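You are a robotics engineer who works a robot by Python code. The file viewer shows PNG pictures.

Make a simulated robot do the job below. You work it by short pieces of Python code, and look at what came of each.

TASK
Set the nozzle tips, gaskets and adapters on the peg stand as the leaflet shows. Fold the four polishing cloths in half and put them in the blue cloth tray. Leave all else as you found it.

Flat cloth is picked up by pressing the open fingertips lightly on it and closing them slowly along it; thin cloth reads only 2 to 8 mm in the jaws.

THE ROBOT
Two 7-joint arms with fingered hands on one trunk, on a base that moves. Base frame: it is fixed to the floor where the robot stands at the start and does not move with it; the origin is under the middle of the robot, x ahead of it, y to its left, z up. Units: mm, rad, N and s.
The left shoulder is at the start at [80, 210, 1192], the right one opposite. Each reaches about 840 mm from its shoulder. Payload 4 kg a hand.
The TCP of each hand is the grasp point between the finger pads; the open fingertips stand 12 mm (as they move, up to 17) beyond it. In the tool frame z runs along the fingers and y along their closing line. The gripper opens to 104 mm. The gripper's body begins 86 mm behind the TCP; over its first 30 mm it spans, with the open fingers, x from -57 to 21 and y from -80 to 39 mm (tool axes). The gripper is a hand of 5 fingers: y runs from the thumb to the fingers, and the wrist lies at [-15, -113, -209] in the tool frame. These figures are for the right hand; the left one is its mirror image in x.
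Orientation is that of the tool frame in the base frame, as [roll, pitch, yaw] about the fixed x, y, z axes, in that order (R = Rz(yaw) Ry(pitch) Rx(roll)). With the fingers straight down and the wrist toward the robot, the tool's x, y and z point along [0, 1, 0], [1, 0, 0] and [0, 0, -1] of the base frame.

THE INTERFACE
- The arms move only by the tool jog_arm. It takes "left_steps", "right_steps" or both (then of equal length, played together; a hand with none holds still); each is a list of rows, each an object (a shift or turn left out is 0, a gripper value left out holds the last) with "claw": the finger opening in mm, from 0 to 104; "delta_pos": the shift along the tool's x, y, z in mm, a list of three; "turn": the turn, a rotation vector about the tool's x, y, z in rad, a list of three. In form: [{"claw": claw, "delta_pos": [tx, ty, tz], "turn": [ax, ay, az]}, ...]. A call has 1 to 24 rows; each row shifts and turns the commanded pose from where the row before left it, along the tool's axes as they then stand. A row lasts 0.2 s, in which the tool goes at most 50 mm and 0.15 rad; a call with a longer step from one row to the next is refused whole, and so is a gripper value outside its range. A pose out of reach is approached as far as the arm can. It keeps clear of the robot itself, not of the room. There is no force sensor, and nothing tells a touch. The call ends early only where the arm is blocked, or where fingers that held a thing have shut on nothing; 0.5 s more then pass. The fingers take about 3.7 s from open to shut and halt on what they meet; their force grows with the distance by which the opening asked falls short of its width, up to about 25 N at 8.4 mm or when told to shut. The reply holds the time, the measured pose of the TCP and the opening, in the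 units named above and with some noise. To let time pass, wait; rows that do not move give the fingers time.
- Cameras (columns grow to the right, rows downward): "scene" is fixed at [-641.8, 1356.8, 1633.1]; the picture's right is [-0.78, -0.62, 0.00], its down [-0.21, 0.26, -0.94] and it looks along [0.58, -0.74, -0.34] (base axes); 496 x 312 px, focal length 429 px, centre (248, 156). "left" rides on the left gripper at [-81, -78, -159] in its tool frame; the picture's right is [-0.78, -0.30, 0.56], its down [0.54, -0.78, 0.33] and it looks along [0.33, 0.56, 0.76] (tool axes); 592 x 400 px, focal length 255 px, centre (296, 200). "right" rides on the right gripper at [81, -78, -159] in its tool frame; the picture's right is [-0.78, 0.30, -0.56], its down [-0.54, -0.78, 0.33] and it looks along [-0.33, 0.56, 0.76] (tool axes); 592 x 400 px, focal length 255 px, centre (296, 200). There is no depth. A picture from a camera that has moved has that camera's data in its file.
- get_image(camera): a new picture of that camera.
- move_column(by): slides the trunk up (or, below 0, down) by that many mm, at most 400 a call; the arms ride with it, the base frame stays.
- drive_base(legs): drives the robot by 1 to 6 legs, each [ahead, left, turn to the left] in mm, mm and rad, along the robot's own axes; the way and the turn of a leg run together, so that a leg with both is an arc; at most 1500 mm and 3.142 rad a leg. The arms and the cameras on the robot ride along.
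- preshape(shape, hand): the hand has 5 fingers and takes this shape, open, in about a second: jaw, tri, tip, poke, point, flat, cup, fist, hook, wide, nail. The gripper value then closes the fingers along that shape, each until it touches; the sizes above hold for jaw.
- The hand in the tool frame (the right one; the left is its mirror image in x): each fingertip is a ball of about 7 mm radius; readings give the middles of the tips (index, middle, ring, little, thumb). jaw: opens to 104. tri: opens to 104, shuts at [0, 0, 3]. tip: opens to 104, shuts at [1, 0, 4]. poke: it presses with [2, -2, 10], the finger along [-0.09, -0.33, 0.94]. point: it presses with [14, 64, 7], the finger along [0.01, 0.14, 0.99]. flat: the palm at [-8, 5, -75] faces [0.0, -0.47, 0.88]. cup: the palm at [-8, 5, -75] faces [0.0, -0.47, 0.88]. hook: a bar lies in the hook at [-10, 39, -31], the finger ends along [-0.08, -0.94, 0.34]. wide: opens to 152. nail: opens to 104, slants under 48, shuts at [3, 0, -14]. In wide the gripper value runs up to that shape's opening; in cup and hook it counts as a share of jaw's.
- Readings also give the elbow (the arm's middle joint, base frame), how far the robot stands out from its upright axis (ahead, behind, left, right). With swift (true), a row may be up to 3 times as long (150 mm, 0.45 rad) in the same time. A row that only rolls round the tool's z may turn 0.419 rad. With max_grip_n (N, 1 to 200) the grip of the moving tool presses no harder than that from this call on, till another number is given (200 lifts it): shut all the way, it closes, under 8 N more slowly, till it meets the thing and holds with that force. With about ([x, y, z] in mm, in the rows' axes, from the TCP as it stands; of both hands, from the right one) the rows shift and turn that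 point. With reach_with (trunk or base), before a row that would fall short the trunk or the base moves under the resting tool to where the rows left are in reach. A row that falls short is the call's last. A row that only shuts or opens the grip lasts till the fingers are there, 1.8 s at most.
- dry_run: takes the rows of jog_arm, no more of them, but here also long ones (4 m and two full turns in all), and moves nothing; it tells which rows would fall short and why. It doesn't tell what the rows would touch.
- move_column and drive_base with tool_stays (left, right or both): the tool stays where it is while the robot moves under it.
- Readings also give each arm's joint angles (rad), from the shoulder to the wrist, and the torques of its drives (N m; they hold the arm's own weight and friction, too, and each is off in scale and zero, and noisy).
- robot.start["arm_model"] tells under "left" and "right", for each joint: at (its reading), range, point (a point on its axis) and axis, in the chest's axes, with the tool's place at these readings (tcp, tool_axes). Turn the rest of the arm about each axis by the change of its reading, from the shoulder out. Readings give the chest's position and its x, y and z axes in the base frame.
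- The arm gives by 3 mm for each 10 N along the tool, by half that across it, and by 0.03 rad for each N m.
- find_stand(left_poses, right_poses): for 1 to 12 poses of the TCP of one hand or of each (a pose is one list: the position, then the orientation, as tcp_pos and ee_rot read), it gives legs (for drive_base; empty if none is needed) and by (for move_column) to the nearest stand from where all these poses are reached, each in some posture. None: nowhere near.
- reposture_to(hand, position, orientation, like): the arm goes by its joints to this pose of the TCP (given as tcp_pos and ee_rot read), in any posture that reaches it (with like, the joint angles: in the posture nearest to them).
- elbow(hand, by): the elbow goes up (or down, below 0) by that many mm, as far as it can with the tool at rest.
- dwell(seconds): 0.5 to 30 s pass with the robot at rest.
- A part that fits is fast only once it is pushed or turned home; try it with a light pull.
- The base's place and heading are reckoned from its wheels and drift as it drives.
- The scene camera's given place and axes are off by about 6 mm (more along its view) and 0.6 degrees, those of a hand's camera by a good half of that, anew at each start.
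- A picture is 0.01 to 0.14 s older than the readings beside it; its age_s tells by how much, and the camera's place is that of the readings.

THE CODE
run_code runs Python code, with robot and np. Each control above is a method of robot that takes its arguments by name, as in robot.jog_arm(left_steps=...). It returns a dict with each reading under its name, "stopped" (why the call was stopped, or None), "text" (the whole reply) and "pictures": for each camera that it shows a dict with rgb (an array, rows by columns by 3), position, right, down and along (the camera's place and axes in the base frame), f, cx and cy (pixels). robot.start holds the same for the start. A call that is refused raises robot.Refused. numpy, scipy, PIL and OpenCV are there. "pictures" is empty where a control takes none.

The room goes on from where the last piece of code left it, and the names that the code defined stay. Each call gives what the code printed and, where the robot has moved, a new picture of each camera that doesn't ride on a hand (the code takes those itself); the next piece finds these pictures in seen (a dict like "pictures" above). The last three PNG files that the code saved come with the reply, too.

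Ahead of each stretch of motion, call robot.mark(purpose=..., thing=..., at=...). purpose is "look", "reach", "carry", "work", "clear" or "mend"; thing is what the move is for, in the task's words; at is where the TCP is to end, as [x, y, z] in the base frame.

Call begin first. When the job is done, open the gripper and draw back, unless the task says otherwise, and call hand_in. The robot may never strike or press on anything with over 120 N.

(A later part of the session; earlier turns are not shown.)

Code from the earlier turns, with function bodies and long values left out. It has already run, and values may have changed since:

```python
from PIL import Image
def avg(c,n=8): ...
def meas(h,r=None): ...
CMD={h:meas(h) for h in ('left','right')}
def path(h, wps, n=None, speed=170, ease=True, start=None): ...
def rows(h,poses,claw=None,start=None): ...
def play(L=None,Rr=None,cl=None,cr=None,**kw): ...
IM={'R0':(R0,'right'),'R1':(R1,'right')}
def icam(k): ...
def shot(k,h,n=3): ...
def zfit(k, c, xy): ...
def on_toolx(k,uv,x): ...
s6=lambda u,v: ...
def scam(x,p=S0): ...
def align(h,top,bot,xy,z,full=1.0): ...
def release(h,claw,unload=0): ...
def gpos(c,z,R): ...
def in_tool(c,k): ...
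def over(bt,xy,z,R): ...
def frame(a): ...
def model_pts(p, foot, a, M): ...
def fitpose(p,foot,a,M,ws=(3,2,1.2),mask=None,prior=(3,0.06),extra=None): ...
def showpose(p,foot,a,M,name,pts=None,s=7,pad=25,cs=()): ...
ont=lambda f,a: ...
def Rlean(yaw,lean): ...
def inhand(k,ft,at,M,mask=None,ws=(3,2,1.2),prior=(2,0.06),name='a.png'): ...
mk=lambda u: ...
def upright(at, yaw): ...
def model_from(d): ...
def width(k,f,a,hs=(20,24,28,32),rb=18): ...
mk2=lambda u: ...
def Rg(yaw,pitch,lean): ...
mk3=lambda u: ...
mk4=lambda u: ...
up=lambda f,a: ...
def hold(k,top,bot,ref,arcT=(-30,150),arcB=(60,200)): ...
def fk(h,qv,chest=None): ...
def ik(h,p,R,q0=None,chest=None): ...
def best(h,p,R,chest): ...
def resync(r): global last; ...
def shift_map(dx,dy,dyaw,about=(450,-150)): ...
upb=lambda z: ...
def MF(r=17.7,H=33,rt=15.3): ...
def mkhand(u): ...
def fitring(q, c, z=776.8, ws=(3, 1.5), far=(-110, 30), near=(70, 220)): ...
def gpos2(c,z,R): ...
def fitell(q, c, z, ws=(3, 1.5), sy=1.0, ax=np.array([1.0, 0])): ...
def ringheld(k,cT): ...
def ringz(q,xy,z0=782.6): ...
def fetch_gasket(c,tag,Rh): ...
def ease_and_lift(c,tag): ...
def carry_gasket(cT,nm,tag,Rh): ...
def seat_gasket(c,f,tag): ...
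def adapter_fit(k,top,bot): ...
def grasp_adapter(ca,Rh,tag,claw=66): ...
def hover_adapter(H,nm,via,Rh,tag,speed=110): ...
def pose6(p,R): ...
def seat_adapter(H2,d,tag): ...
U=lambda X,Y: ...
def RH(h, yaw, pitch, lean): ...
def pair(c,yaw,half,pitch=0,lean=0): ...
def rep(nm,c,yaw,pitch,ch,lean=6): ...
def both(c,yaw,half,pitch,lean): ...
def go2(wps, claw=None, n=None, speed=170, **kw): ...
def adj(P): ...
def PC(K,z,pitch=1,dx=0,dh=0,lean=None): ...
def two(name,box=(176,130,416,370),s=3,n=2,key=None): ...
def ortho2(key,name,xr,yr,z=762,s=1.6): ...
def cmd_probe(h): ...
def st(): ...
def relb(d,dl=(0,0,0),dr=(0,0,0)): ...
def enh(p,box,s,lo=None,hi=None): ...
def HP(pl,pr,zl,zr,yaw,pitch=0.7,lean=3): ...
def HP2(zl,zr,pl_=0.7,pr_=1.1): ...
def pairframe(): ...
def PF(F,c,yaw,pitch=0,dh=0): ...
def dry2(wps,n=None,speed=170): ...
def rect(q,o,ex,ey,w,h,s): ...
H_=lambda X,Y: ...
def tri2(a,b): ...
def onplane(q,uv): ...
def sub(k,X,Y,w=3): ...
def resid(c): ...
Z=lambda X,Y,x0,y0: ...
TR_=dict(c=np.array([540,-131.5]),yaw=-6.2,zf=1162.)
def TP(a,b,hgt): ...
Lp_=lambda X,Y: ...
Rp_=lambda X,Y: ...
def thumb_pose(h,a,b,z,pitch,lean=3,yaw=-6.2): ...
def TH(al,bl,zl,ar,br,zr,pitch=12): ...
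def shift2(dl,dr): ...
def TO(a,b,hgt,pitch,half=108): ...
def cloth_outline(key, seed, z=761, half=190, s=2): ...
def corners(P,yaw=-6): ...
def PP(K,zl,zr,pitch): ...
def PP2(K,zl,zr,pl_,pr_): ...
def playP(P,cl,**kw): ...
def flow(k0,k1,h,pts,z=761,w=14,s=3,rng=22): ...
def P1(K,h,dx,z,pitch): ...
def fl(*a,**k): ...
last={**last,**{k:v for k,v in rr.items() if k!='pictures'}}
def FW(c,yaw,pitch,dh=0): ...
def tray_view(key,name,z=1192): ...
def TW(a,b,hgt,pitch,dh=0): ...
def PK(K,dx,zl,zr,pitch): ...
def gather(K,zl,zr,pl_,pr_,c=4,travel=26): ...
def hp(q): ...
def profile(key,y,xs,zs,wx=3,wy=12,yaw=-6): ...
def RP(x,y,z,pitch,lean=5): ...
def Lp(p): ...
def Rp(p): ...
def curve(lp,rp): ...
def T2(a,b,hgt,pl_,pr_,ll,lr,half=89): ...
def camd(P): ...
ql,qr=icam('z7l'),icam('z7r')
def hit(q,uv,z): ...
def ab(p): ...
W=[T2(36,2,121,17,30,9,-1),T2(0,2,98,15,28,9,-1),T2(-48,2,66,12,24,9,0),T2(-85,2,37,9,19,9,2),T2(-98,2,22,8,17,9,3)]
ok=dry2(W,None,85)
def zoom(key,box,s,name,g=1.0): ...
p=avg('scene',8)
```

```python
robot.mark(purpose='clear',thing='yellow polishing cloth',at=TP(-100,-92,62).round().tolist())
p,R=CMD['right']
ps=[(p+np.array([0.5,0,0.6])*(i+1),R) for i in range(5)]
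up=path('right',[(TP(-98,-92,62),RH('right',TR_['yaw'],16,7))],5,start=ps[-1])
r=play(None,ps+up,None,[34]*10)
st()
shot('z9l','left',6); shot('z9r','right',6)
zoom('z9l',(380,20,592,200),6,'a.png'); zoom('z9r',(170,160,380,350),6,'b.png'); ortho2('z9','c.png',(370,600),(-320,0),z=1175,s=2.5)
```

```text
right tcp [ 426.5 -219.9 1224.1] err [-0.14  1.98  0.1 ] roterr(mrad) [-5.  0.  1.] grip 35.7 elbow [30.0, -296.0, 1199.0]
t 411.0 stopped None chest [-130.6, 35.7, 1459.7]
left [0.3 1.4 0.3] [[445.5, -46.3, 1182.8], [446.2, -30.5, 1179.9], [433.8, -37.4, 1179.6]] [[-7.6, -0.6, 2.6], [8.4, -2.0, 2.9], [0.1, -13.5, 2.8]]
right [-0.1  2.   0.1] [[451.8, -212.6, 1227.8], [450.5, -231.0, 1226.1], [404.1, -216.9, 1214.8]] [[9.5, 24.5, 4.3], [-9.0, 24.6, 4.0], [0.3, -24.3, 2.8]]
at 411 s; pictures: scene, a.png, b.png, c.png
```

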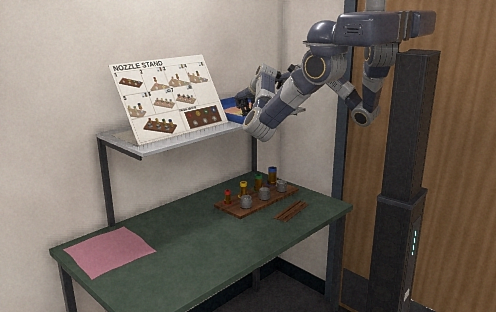

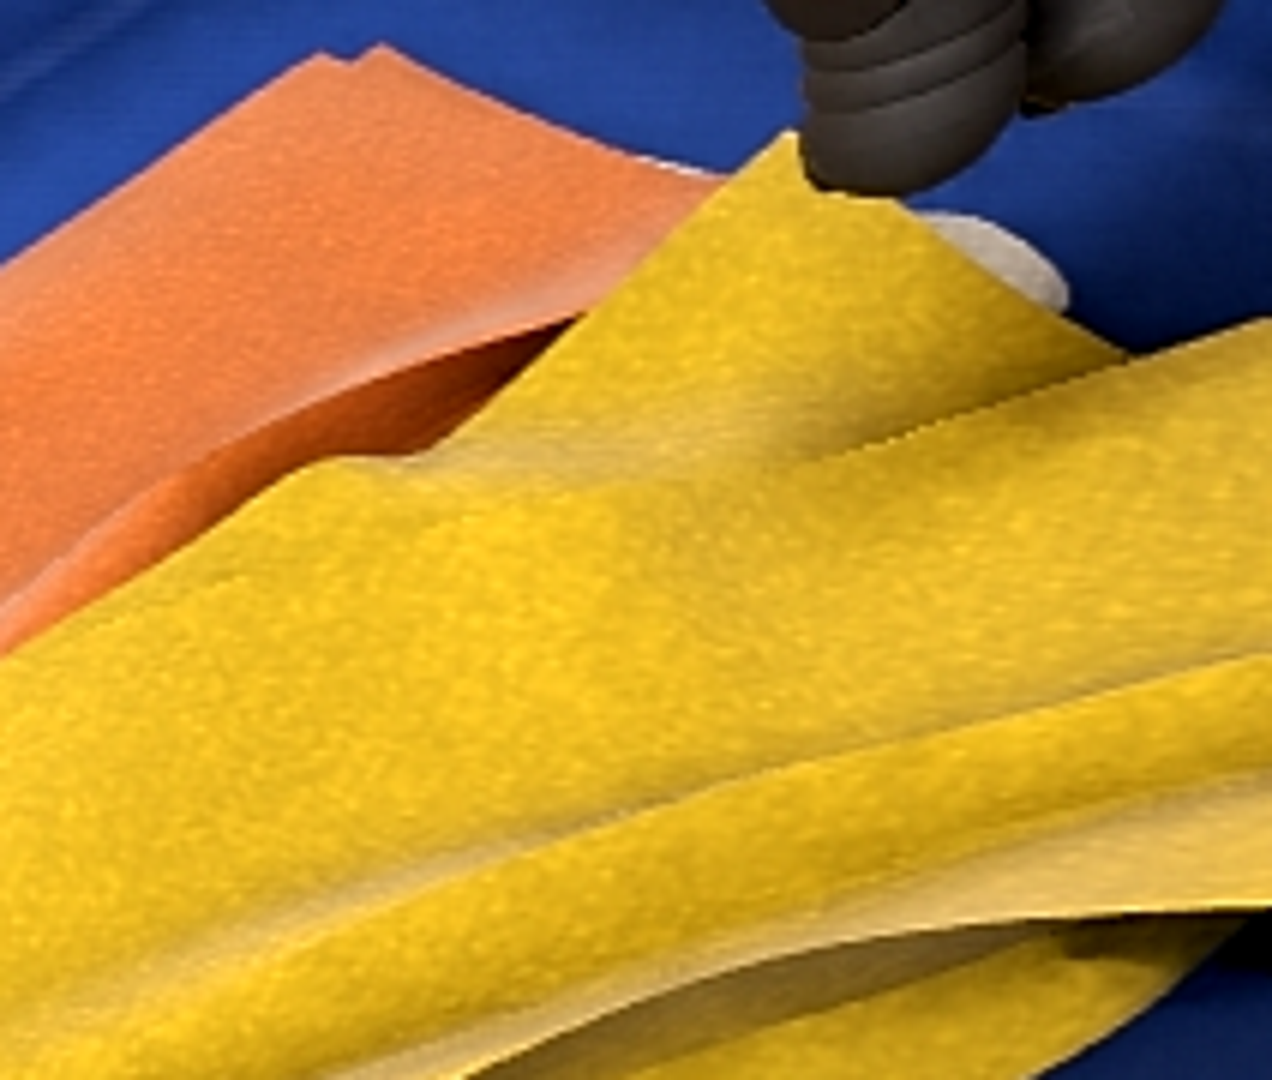

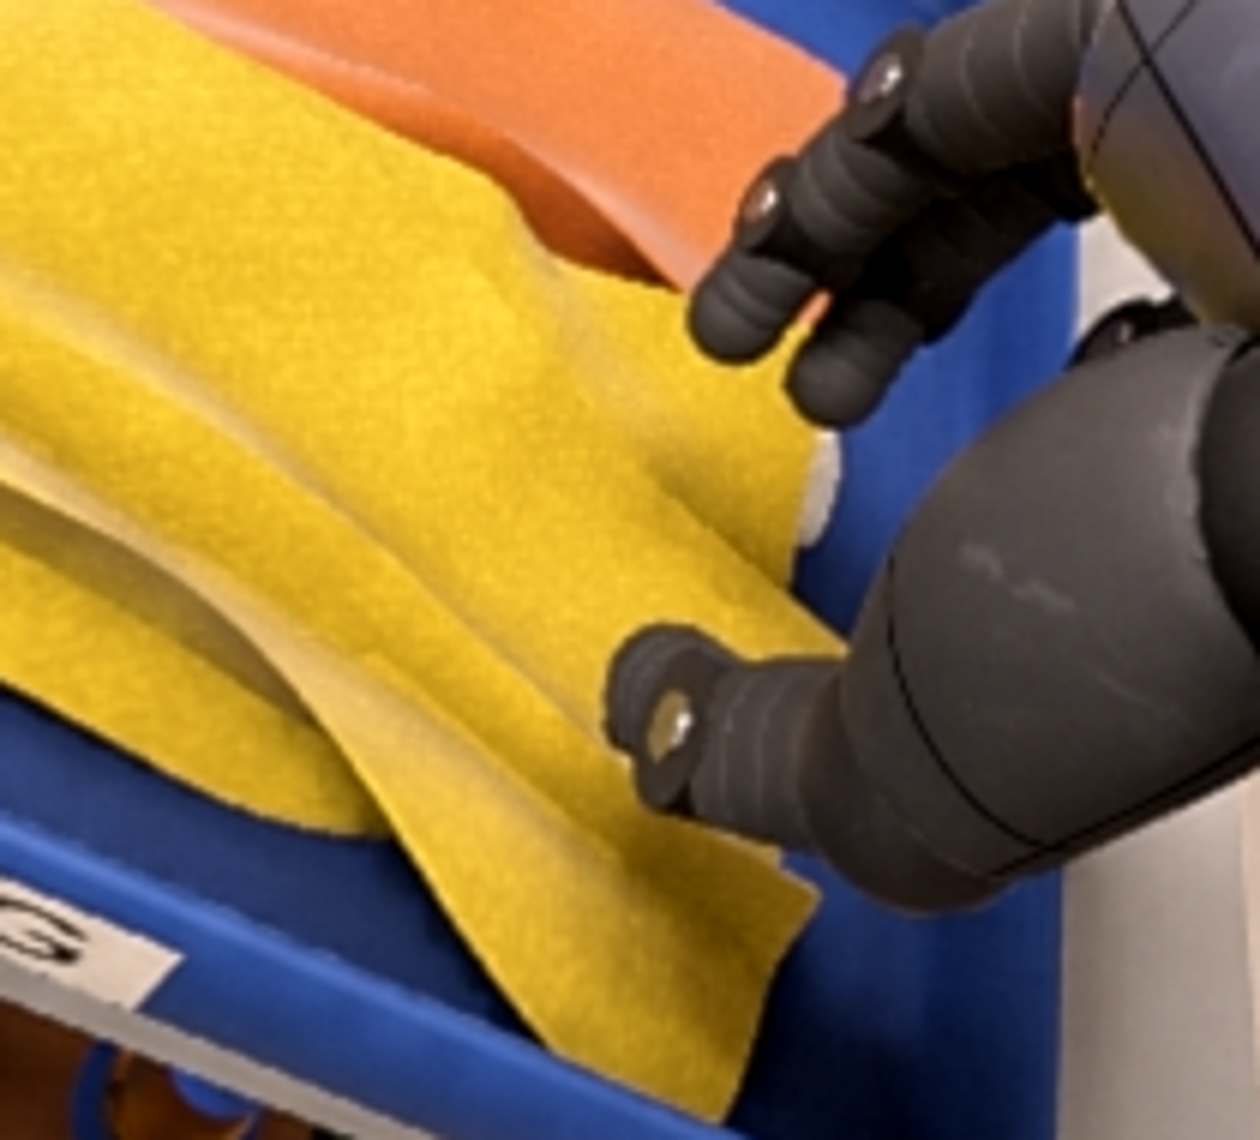

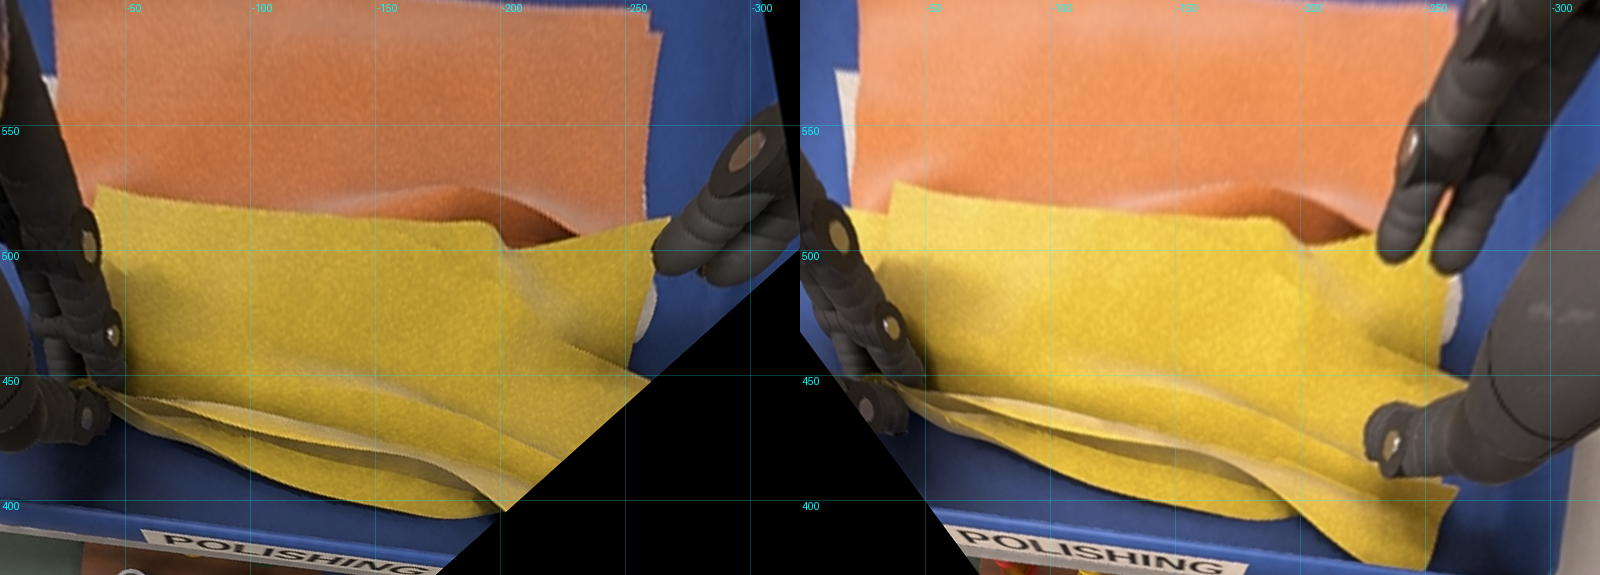

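```python
for y in (-120,-160,-190,-215,-238):
    print(y,[(a,b-1162,c) for a,b,c in profile('z9',y,np.arange(385,520,6),np.arange(1158,1210,1.0),wx=3,wy=9,yaw=-12) if c>0.45])
print(icam('z9l')['position'],icam('z9r')['position'])
ims=[Image.fromarray((255*(IM['z9'+k][0]['rgb']/255.)**0.9).astype(np.uint8)).resize((1184,800),Image.BICUBIC) for k in 'lr']
ims[0].save('a.png'); ims[1].save('b.png')
```

```text
-120 [(385, 47.0, 0.69), (391, 34.0, 0.85), (397, 20.0, 0.87), (403, 7.0, 0.82), (409, 42.0, 0.73), (415, 2.0, 0.7), (439, -3.0, 0.58), (445, -4.0, 0.46), (451, 15.0, 0.46), (457, 15.0, 0.48), (463, 16.0, 0.53), (469, 18.0, 0.47), (475, 21.0, 0.66), (481, 40.0, 0.57), (487, 22.0, 0.48), (493, 29.0, 0.56), (499, 23.0, 0.78), (505, 28.0, 0.6), (511, 21.0, 0.58), (517, 16.0, 0.61)]
-160 [(385, 30.0, 0.59), (403, 11.0, 0.52), (409, 23.0, 0.63), (445, 14.0, 0.52), (451, 8.0, 0.55), (457, 7.0, 0.61), (463, 9.0, 0.54), (475, 47.0, 0.84), (481, 44.0, 0.82), (487, 42.0, 0.74), (493, 37.0, 0.77), (499, 35.0, 0.86), (505, 30.0, 0.88), (511, 20.0, 0.82), (517, 15.0, 0.73)]
-190 [(391, 3.0, 0.95), (397, 21.0, 0.88), (403, 21.0, 0.91), (409, 17.0, 0.79), (415, 10.0, 0.61), (421, 1.0, 0.47), (427, 16.0, 0.63), (433, 10.0, 0.64), (439, 7.0, 0.62), (445, 0.0, 0.65), (451, 7.0, 0.51), (457, 9.0, 0.67), (463, 13.0, 0.54), (469, 16.0, 0.57), (475, 18.0, 0.63), (487, 24.0, 0.69), (493, 19.0, 0.74), (499, 20.0, 0.85), (505, 24.0, 0.75), (511, 20.0, 0.78), (517, 18.0, 0.68)]
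-215 [(415, -1.0, 0.66), (421, -4.0, 0.74), (427, 7.0, 0.76), (433, 4.0, 0.6), (439, 3.0, 0.57), (445, 5.0, 0.56), (451, 5.0, 0.48), (457, 7.0, 0.46), (481, 28.0, 0.51), (487, 26.0, 0.74), (493, 47.0, 0.88), (499, 47.0, 0.87), (505, 19.0, 0.82), (511, 16.0, 0.94), (517, 14.0, 0.96)]
-238 [(451, 7.0, 0.54), (457, 9.0, 0.55), (463, 6.0, 0.63), (469, 3.0, 0.69), (475, 0.0, 0.66), (481, 11.0, 0.63), (487, 29.0, 0.51), (499, 11.0, 0.47), (505, 36.0, 0.63), (511, 36.0, 0.56), (517, 34.0, 0.62)]
[ 340.92  -83.75 1337.07] [ 309.76 -146.14 1361.88]
at 411 s; pictures: a.png, b.png
```

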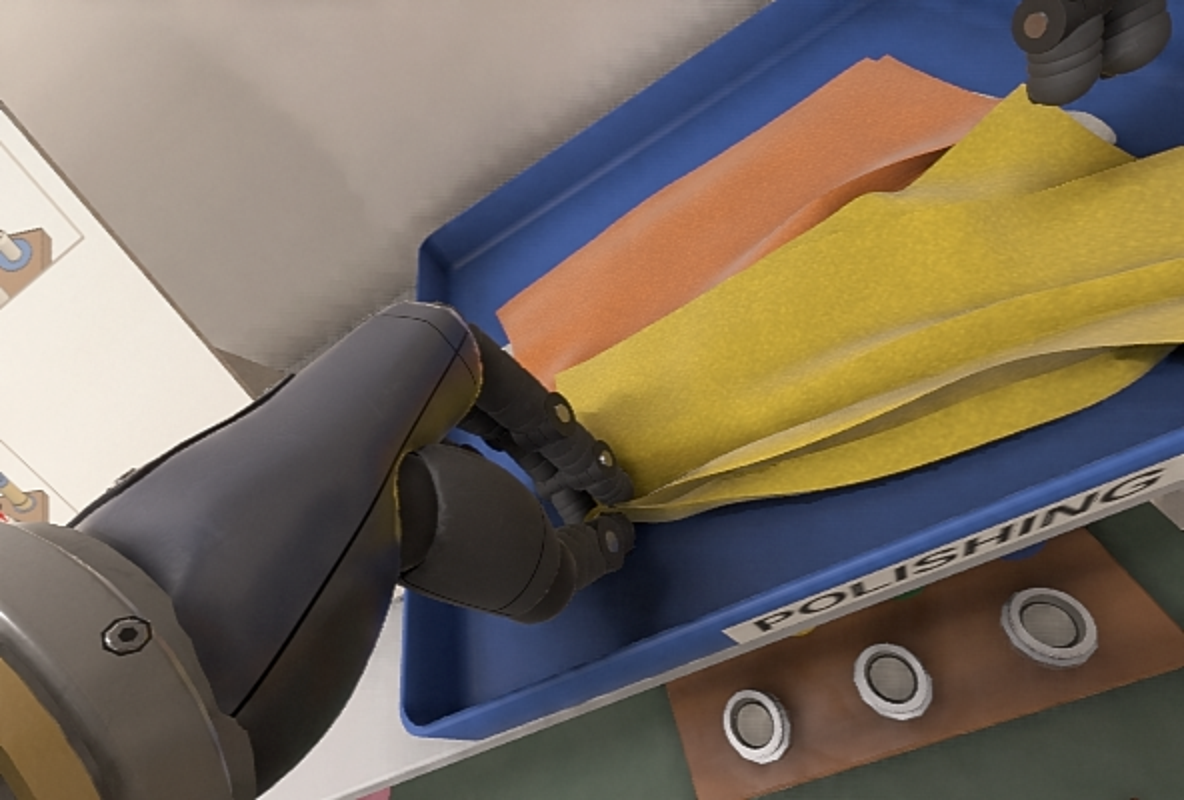

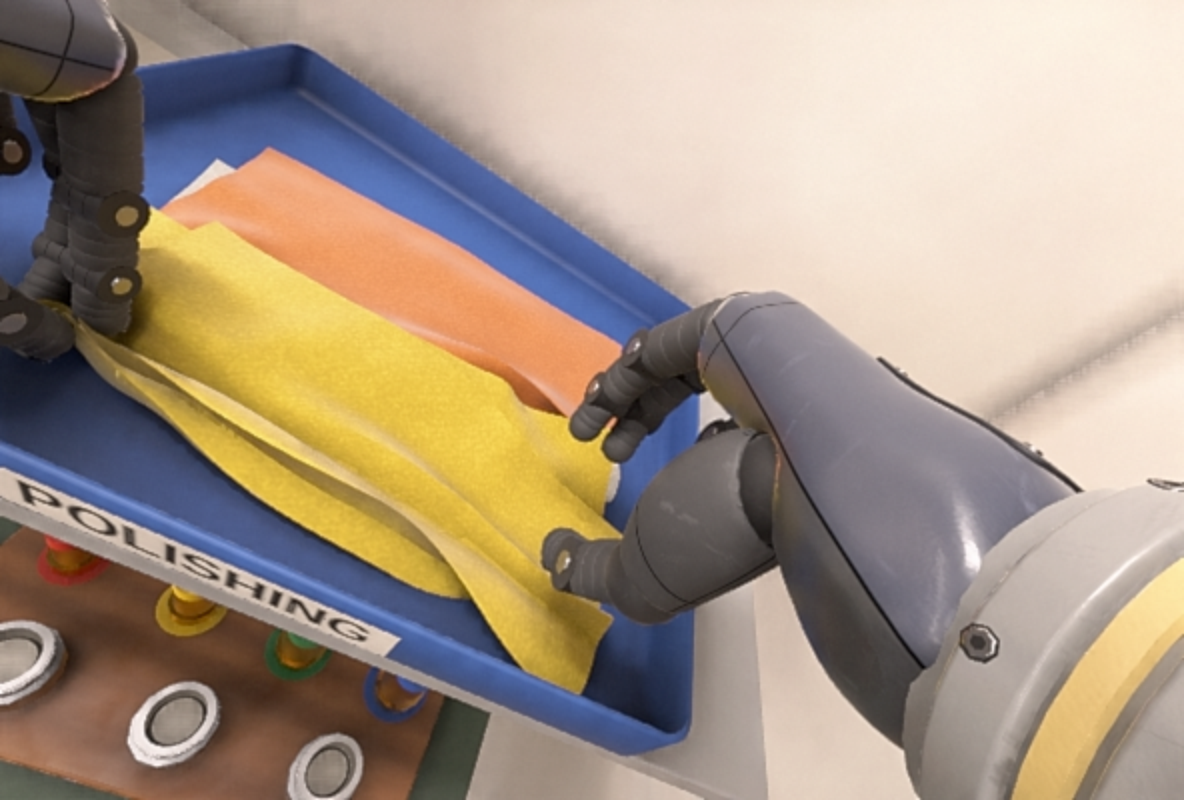

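```python
ql,qr=icam('z9l'),icam('z9r')
def Rz_(p): return np.array(p)/6+[170,160]-0.5
def Lz_(p): return np.array(p)/6+[380,20]-0.5
for z in (1165,1170,1180):
    print(z,'foot',hit(qr,Rz_((778,850)),z).round(),'P3',hit(qr,Rz_((820,895)),z).round(),'rear edge',hit(qr,Rz_((850,640)),z).round(),hit(qr,Rz_((790,592)),z).round(),'L',hit(ql,Lz_((1270,316)),z).round(),hit(ql,Lz_((1130,356)),z).round())
print('cross',tri2((ql,Lz_((1130,356))),(qr,Rz_((790,592)))))
print('white',tri2((ql,Lz_((1068,295))),(qr,Rz_((812,540)))))
print('bottom corner',hit(ql,Lz_((790,127)),1180).round(),hit(ql,Lz_((790,127)),1186).round())
# tray rim check
for uv in [(640,754),(690,735),(690,712),(698,350),(298,44),(0,470)]:
    print(uv,ab(hit(qr,np.array(uv)/2,1192)))
for uv in [(298,90),(645,322)]: print('floor',ab(hit(qr,np.array(uv)/2,1162)))
import io,contextlib
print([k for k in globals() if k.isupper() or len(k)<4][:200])
```

```text
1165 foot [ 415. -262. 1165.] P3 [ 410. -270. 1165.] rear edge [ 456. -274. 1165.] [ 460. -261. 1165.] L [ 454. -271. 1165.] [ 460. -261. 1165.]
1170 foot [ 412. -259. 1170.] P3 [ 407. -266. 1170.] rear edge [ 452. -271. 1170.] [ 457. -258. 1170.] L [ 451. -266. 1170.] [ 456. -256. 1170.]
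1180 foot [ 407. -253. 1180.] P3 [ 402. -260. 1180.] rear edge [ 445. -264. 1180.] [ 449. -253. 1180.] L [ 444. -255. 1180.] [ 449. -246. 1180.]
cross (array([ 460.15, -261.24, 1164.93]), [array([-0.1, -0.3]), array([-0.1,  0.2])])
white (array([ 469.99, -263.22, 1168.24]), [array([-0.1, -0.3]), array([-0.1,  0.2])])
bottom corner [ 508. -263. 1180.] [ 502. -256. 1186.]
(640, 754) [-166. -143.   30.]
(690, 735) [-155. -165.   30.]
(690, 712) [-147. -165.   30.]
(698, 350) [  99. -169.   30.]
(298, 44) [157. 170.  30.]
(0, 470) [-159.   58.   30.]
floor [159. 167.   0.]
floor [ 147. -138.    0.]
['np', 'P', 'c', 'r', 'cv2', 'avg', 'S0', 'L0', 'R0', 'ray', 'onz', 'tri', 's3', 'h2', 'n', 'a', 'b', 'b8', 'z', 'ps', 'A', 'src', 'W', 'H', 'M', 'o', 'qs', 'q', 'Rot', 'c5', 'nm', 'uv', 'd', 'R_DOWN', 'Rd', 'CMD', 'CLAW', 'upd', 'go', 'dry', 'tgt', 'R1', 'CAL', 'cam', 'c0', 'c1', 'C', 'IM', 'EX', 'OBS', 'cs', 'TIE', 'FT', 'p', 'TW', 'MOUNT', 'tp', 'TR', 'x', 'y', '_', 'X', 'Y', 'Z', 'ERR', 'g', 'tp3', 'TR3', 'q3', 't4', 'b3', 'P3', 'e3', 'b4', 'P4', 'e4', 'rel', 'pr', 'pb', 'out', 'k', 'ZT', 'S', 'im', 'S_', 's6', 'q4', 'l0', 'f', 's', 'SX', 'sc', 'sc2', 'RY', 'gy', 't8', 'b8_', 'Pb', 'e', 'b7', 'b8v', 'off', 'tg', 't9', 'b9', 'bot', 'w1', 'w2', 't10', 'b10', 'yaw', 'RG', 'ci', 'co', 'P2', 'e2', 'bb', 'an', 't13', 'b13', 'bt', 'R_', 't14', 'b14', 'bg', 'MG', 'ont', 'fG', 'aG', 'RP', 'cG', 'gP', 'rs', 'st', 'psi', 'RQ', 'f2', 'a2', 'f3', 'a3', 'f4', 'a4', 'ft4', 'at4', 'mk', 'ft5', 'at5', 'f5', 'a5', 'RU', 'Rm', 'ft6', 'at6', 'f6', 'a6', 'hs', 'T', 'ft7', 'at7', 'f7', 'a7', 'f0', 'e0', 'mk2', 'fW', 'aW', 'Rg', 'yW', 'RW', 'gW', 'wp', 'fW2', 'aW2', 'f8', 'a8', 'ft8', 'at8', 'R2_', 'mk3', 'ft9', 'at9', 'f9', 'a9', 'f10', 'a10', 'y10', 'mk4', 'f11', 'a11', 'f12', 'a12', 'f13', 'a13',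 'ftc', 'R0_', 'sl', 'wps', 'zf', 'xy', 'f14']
at 411 s; pictures: none, as the robot has not moved
```

```python
TH=np.array(last['right_fingertips'][4]); E_=meas('right')[0]-CMD['right'][0]; print(TH,E_)
def THP(x,y,z,pitch=27,lean=3,yaw=-6.2):
    R=RH('right',yaw,pitch,lean); return (np.array([x,y,z])-R@TH-E_,R)
W=[THP(436,-258,1200,24,4),THP(446,-266,1176)]
ps=path('right',W,7)
print(robot.dry_run(right_steps=rows('right',ps))['text'][:220])
robot.mark(purpose='mend',thing='yellow polishing cloth',at=W[-1][0].round().tolist())
r=play(None,ps)
st()
shot('y0l','left',5); shot('y0r','right',5)
zoom('y0l',(440,20,592,160),7,'a.png'); zoom('y0r',(200,190,380,350),6,'b.png'); ortho2('y0','c.png',(380,560),(-320,-170),z=1165,s=5)
```

```text
[  0.3 -24.3   2.8] [-0.14  1.98  0.1 ]
every row is in reach
right fingertips at the last pose, as now bent (base frame): [[489.0, -263.0, 1197.0], [488.0, -280.0, 1196.0], [432.0, -293.0, 1234.0], [427.0, -304.0, 1239.0], [445.0, -267.0, 1175.0]]
right tcp [ 465.6 -269.6 1189.4] err [-0.76  1.02 -0.01] roterr(mrad) [ 0. -4.  0.] grip 35.7 elbow [-2.0, -280.0, 1184.0]
t 412.7 stopped None chest [-130.7, 35.6, 1460.2]
left [0.2 1.3 0.4] [[445.4, -46.4, 1182.9], [446.1, -30.6, 1180.0], [433.7, -37.5, 1179.7]] [[-7.6, -0.6, 2.6], [8.4, -2.0, 2.9], [0.1, -13.5, 2.8]]
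right [-0.8  1.  -0. ] [[490.0, -262.5, 1197.2], [488.4, -280.9, 1196.7], [445.4, -267.0, 1175.8]] [[9.5, 24.5, 4.3], [-9.0, 24.6, 4.0], [0.3, -24.3, 2.8]]
at 413 s; pictures: scene, a.png, b.png, c.png
```

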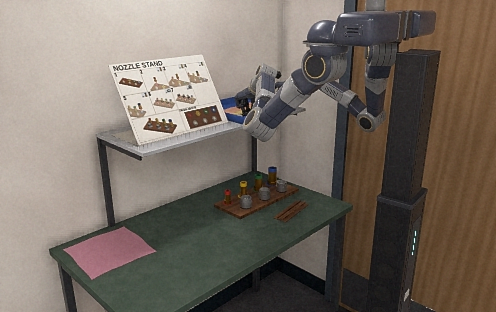

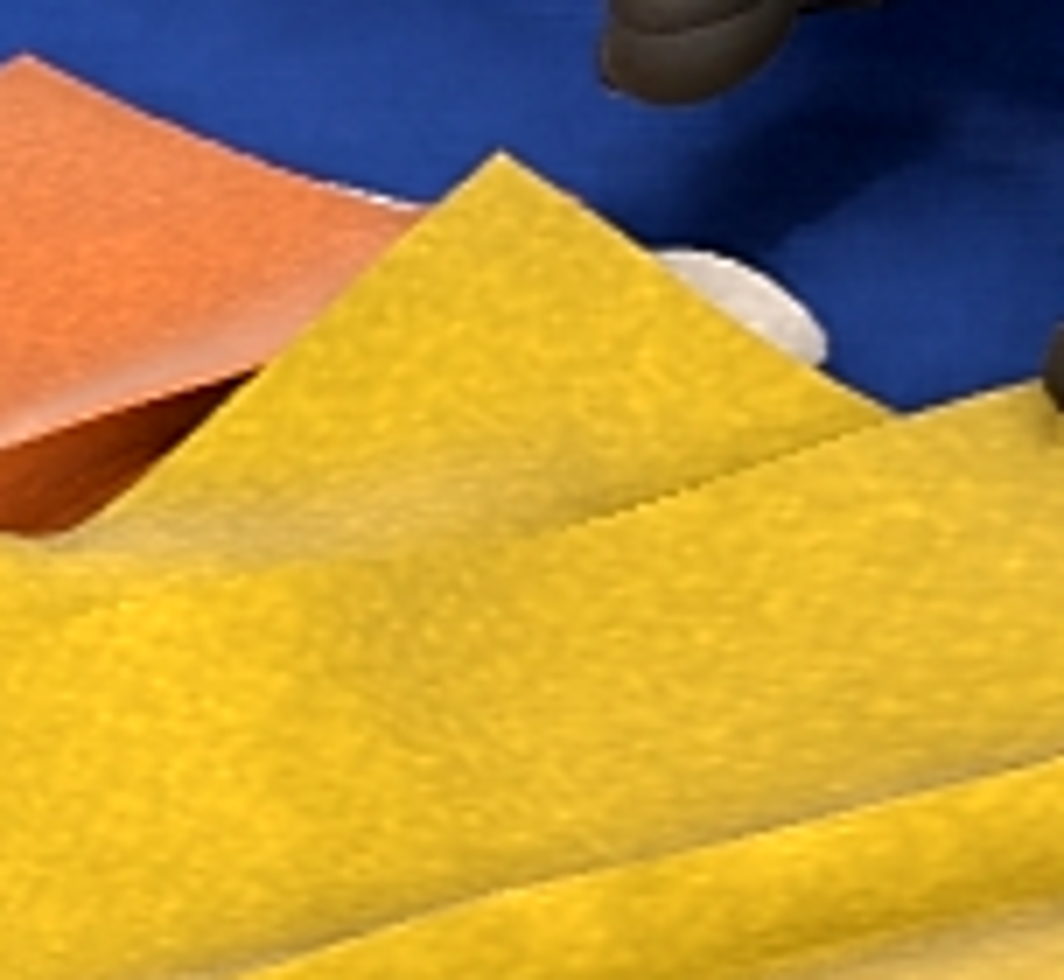

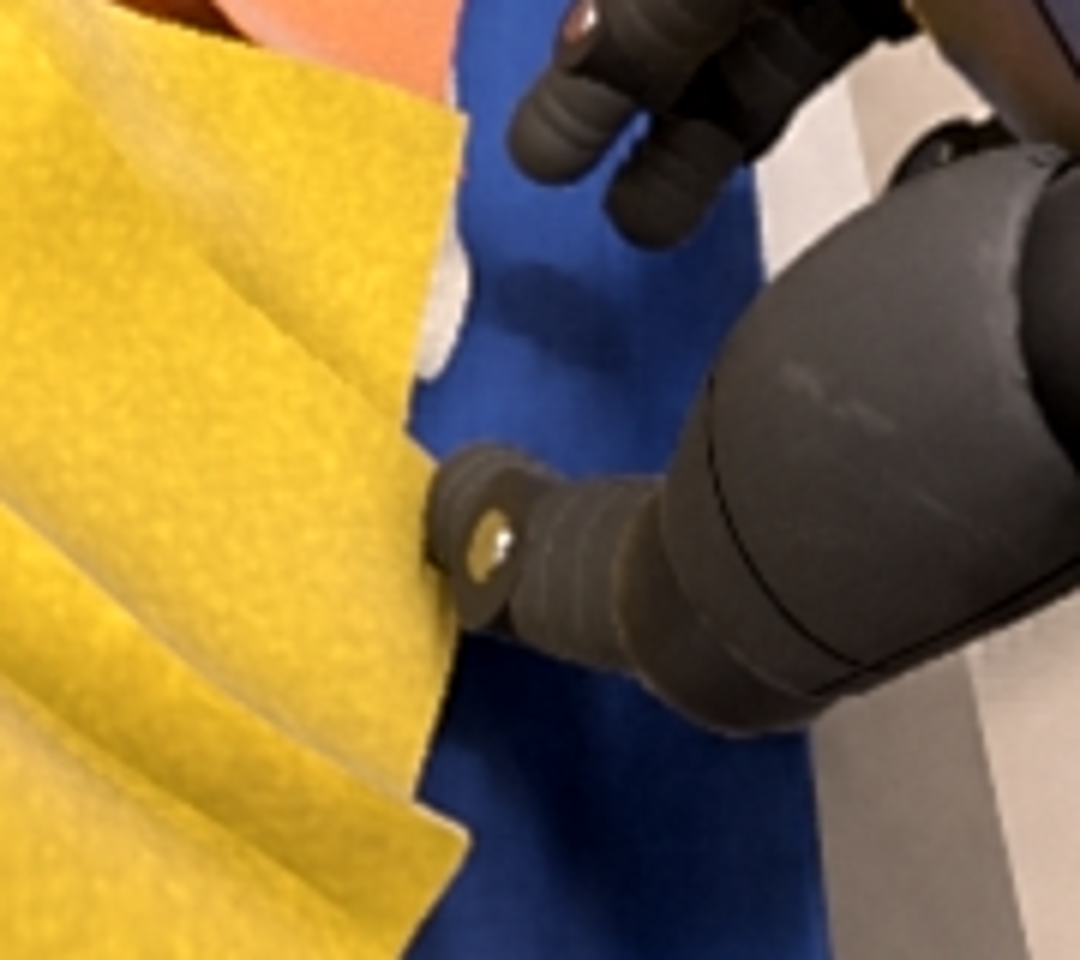

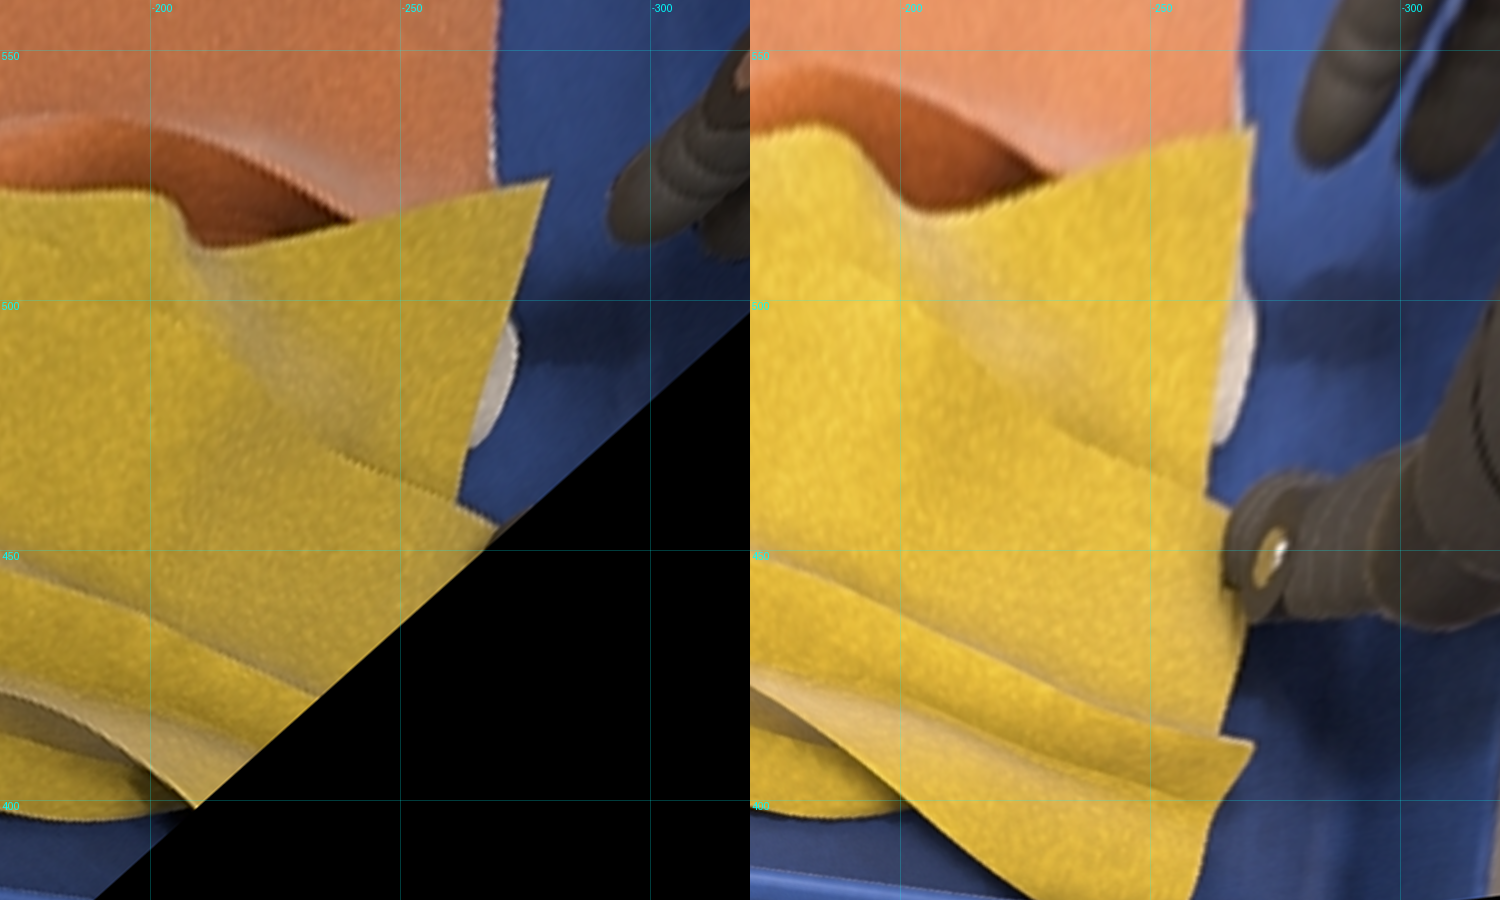

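```python
E_=meas('right')[0]-CMD['right'][0]
robot.mark(purpose='mend',thing='yellow polishing cloth',at=THP(466,-270,1170)[0].round().tolist())
r=play(None,[THP(445,-266,1172.5),THP(445,-266,1170.2)])
st()
```

```text
right tcp [ 464.6 -267.8 1186.7] err [-1.38  1.87  2.98] roterr(mrad) [-0. -5.  1.] grip 35.4 elbow [-3.0, -278.0, 1183.0]
t 413.4 stopped None chest [-131.8, 35.9, 1460.2]
left [-0.4  1.6  0.4] [[444.8, -46.1, 1182.9], [445.5, -30.3, 1180.0], [433.1, -37.2, 1179.7]] [[-7.6, -0.6, 2.6], [8.4, -2.0, 2.9], [0.1, -13.5, 2.8]]
right [-1.4  1.9  3. ] [[489.0, -260.7, 1194.6], [487.4, -279.1, 1194.0], [445.1, -265.4, 1174.3]] [[9.5, 24.5, 4.3], [-9.0, 24.6, 4.0], [0.2, -23.1, 2.0]]
at 413 s; pictures: scene
```

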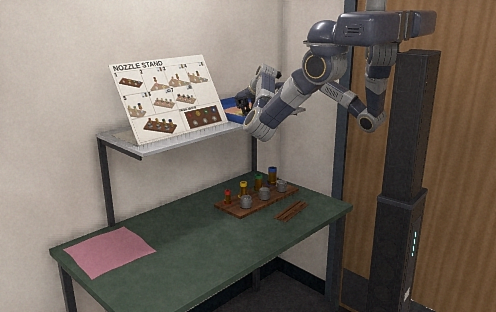

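```python
ps=[THP(445+dx,-266-0.2*dx,z) for dx,z in [(1,1172.2),(5,1172.2),(11,1172),(17,1172),(21,1172)]]
r=play(None,ps)
st()
shot('y1l','left',4); shot('y1r','right',4)
zoom('y1r',(160,170,400,380),5,'b.png'); ortho2('y1','c.png',(360,560),(-320,-120),z=1167,s=4)
```

```text
right tcp [ 485.3 -271.4 1189. ] err [-1.68  2.47  3.48] roterr(mrad) [ 0. -2.  2.] grip 33.3 elbow [15.0, -290.0, 1192.0]
t 414.7 stopped None chest [-131.8, 36.2, 1460.2]
left [-0.1  1.7  0.5] [[445.1, -46.0, 1183.0], [445.8, -30.2, 1180.1], [433.4, -37.2, 1179.8]] [[-7.6, -0.6, 2.6], [8.4, -2.0, 2.9], [0.1, -13.5, 2.8]]
right [-1.7  2.5  3.5] [[509.7, -264.3, 1196.8], [508.2, -282.7, 1196.2], [465.8, -268.3, 1173.9]] [[9.5, 24.5, 4.3], [-9.0, 24.6, 4.0], [0.8, -24.4, 4.5]]
at 415 s; pictures: scene, b.png, c.png
```

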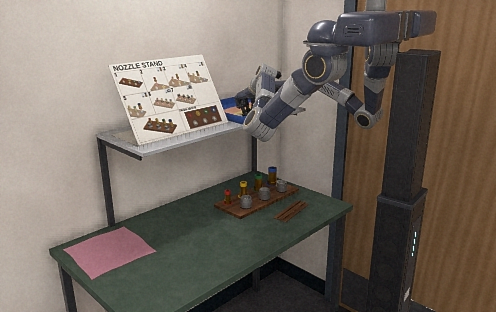

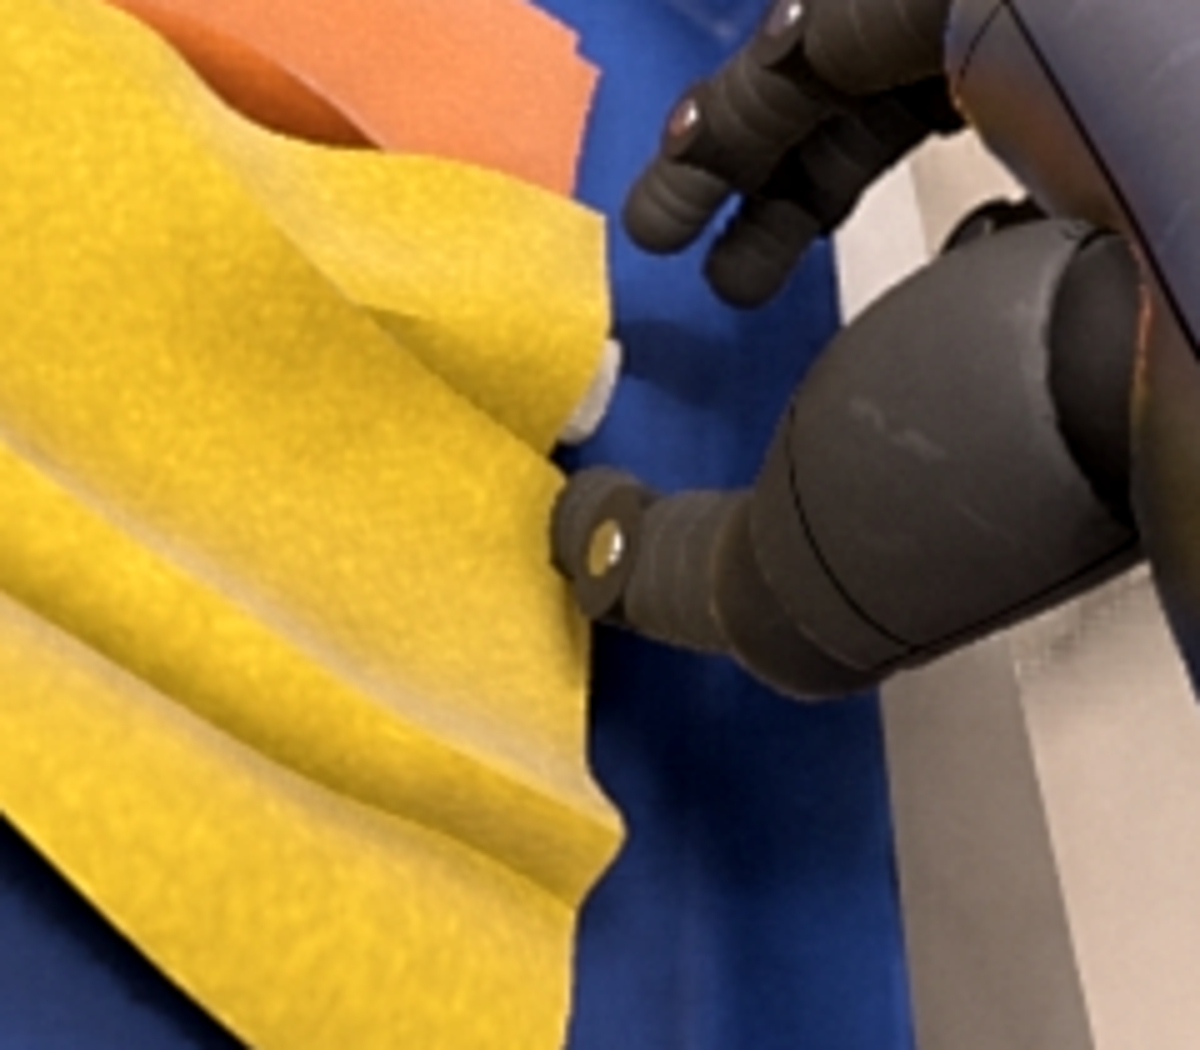

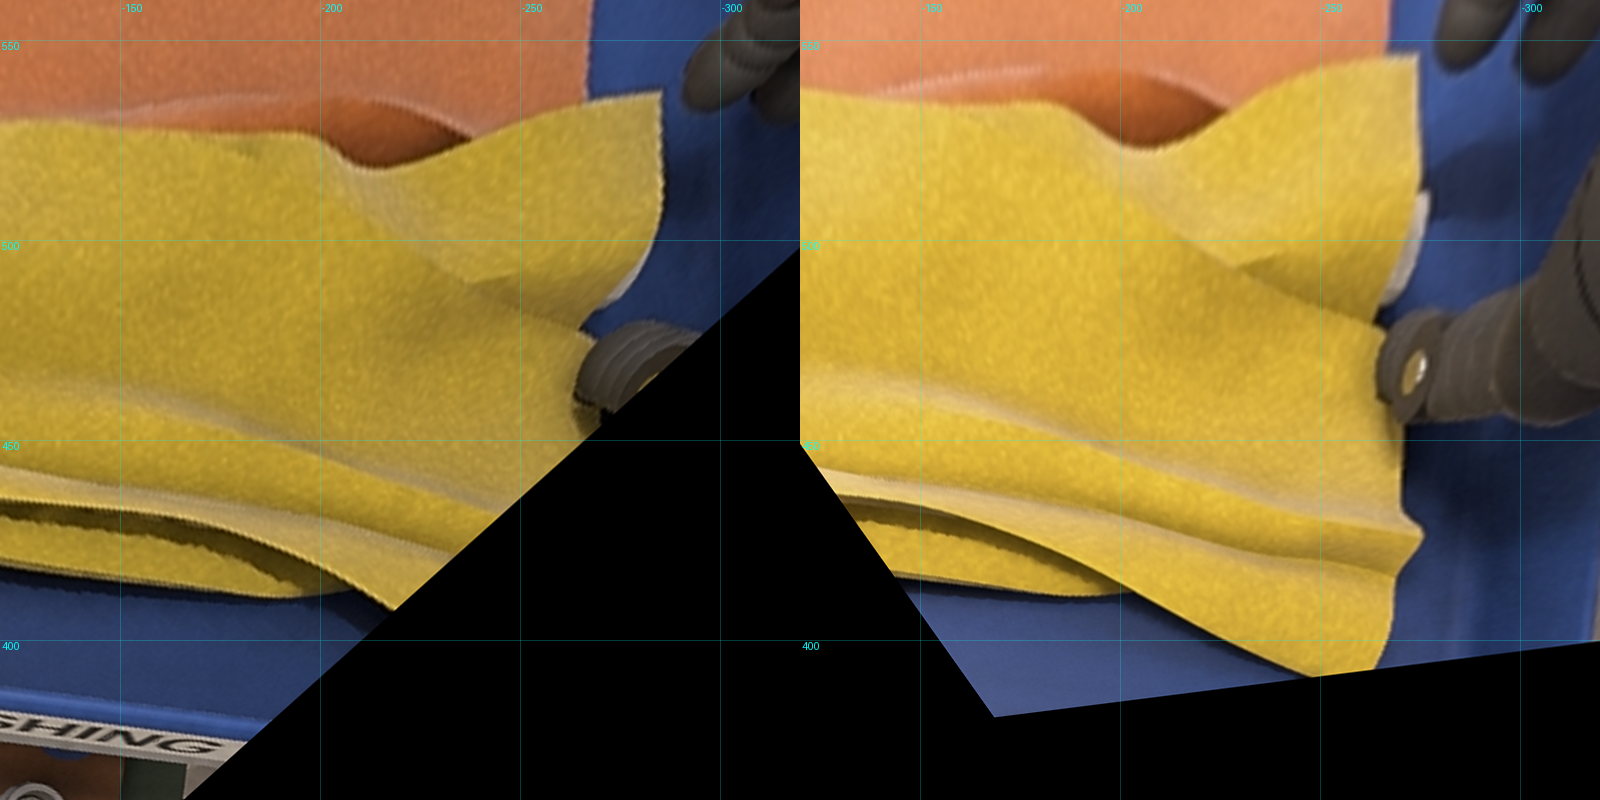

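```python
q9,q0,q1=icam('z9r'),icam('y0r'),icam('y1r')
def Y0(p): return np.array(p)/6+[200,190]-0.5
print('P3',tri2((q9,Rz_((820,895))),(q0,Y0((470,843)))))
print('foot',tri2((q9,Rz_((778,850))),(q0,Y0((415,798)))))
print('cross',tri2((q9,Rz_((790,592))),(q0,Y0((407,430)))))
print('bcorner',tri2((icam('y0l'),np.array((502,150))/7+[440,20]-.5),(q0,Y0((467,115)))))
def profile2(ka,kb,y,xs,zs,wx=3,wy=9,yaw=-12):
    IM['_pl']=IM[ka]; IM['_pr']=IM[kb]; return [(a,b-1162,c) for a,b,c in profile('_p',y,xs,zs,wx,wy,yaw) if c>0.5]
for y in (-190,-215,-240):
    print('old',y,profile2('z9r','y0r',y,np.arange(380,470,4),np.arange(1160,1200,1.0)))
for y in (-150,-175,-200,-225,-245):
    print('now',y,profile2('y1l','y1r',y,np.arange(405,530,5),np.arange(1160,1200,1.0)))
ims=[Image.fromarray((255*(IM['y1'+k][0]['rgb']/255.)**0.9).astype(np.uint8)).resize((1184,800),Image.BICUBIC) for k in 'lr']
ims[0].save('a.png'); ims[1].save('b.png')
```

```text
P3 (array([ 406.89, -266.51, 1170.65]), [array([0.4, 0.2]), array([-0.7, -0.2])])
foot (array([ 419.87, -268.92, 1154.91]), [array([1.1, 0.4]), array([-1.6, -0.4])])
cross (array([ 457.32, -258.95, 1168.98]), [array([-0., -0.]), array([0., 0.])])
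bcorner (array([ 502.91, -257.17, 1185.11]), [array([ 0. , -0.2]), array([-0.1,  0.1])])
old -190 [(380, 20.0, 0.75), (384, 17.0, 0.8), (388, 10.0, 0.85), (392, 5.0, 0.79), (396, 4.0, 0.81), (400, 4.0, 0.86), (404, -2.0, 0.78), (408, 11.0, 0.6), (412, 5.0, 0.61), (416, -1.0, 0.61), (420, 9.0, 0.68), (424, 12.0, 0.78), (428, 18.0, 0.85), (432, 16.0, 0.81), (436, 12.0, 0.58), (444, 7.0, 0.54), (448, 4.0, 0.75), (452, 6.0, 0.78), (456, 7.0, 0.76), (460, 10.0, 0.81), (464, 12.0, 0.85), (468, 16.0, 0.79)]
old -215 [(380, 14.0, 0.79), (384, 6.0, 0.77), (388, -2.0, 0.71), (392, -2.0, 0.56), (396, 15.0, 0.59), (400, 13.0, 0.55), (404, 13.0, 0.62), (408, 10.0, 0.7), (412, 8.0, 0.78), (416, 4.0, 0.76), (420, 0.0, 0.6), (440, 3.0, 0.57), (444, 4.0, 0.64), (448, 5.0, 0.67), (452, 4.0, 0.76), (456, 9.0, 0.61), (460, 11.0, 0.73), (464, 12.0, 0.75), (468, 13.0, 0.64)]
old -240 [(380, 8.0, 0.71), (384, 6.0, 0.76), (388, 4.0, 0.62), (392, 10.0, 0.58), (396, 8.0, 0.59), (400, 2.0, 0.54), (404, 11.0, 0.58), (408, 5.0, 0.56), (444, 27.0, 0.52), (452, 37.0, 0.66), (456, 32.0, 0.85), (460, 33.0, 0.91), (464, 32.0, 0.88), (468, 7.0, 0.85)]
now -150 [(405, 19.0, 0.62), (410, 26.0, 0.67), (415, 16.0, 0.71), (420, 33.0, 0.65), (425, 25.0, 0.78), (430, 23.0, 0.6), (435, 15.0, 0.54), (440, 10.0, 0.55), (445, 13.0, 0.51), (465, 9.0, 0.52), (485, 22.0, 0.54), (490, 23.0, 0.61), (495, 25.0, 0.56), (515, 22.0, 0.71), (520, 21.0, 0.81), (525, 20.0, 0.52)]
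now -175 [(405, 15.0, 0.87), (410, 10.0, 0.84), (415, 23.0, 0.85), (420, 24.0, 0.74), (425, 16.0, 0.52), (460, 6.0, 0.56), (465, 7.0, 0.6), (470, 9.0, 0.6), (475, 14.0, 0.58), (485, 21.0, 0.58), (490, 24.0, 0.62), (500, 27.0, 0.79), (505, 27.0, 0.85), (510, 26.0, 0.7), (515, 23.0, 0.87), (520, 22.0, 0.63)]
now -200 [(405, 8.0, 0.72), (410, 22.0, 0.86), (425, 10.0, 0.55), (430, 11.0, 0.58), (450, 5.0, 0.52), (455, 4.0, 0.78), (460, 6.0, 0.59), (465, 9.0, 0.6), (480, 24.0, 0.58), (495, 37.0, 0.78), (500, 35.0, 0.87), (505, 20.0, 0.87), (510, 21.0, 0.86), (515, 15.0, 0.73), (520, 11.0, 0.73), (525, 7.0, 0.6)]
now -225 [(425, 2.0, 0.74), (430, -1.0, 0.76), (445, 5.0, 0.59), (450, 4.0, 0.76), (455, 4.0, 0.79), (460, 5.0, 0.65), (465, 6.0, 0.56), (475, 22.0, 0.77), (480, 22.0, 0.71), (500, 24.0, 0.9), (505, 24.0, 0.88), (510, 28.0, 0.62), (515, 20.0, 0.59), (520, 18.0, 0.56), (525, 11.0, 0.53)]
now -245 [(440, 5.0, 0.64), (445, 5.0, 0.69), (450, 4.0, 0.74), (455, 4.0, 0.81), (460, 5.0, 0.76), (465, 7.0, 0.69), (470, 10.0, 0.64), (475, 14.0, 0.53), (480, 24.0, 0.59), (485, 31.0, 0.72), (490, 31.0, 0.67), (495, 27.0, 0.63), (500, 27.0, 0.63), (505, 30.0, 0.63), (510, 29.0, 0.65)]
at 415 s; pictures: a.png, b.png
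```

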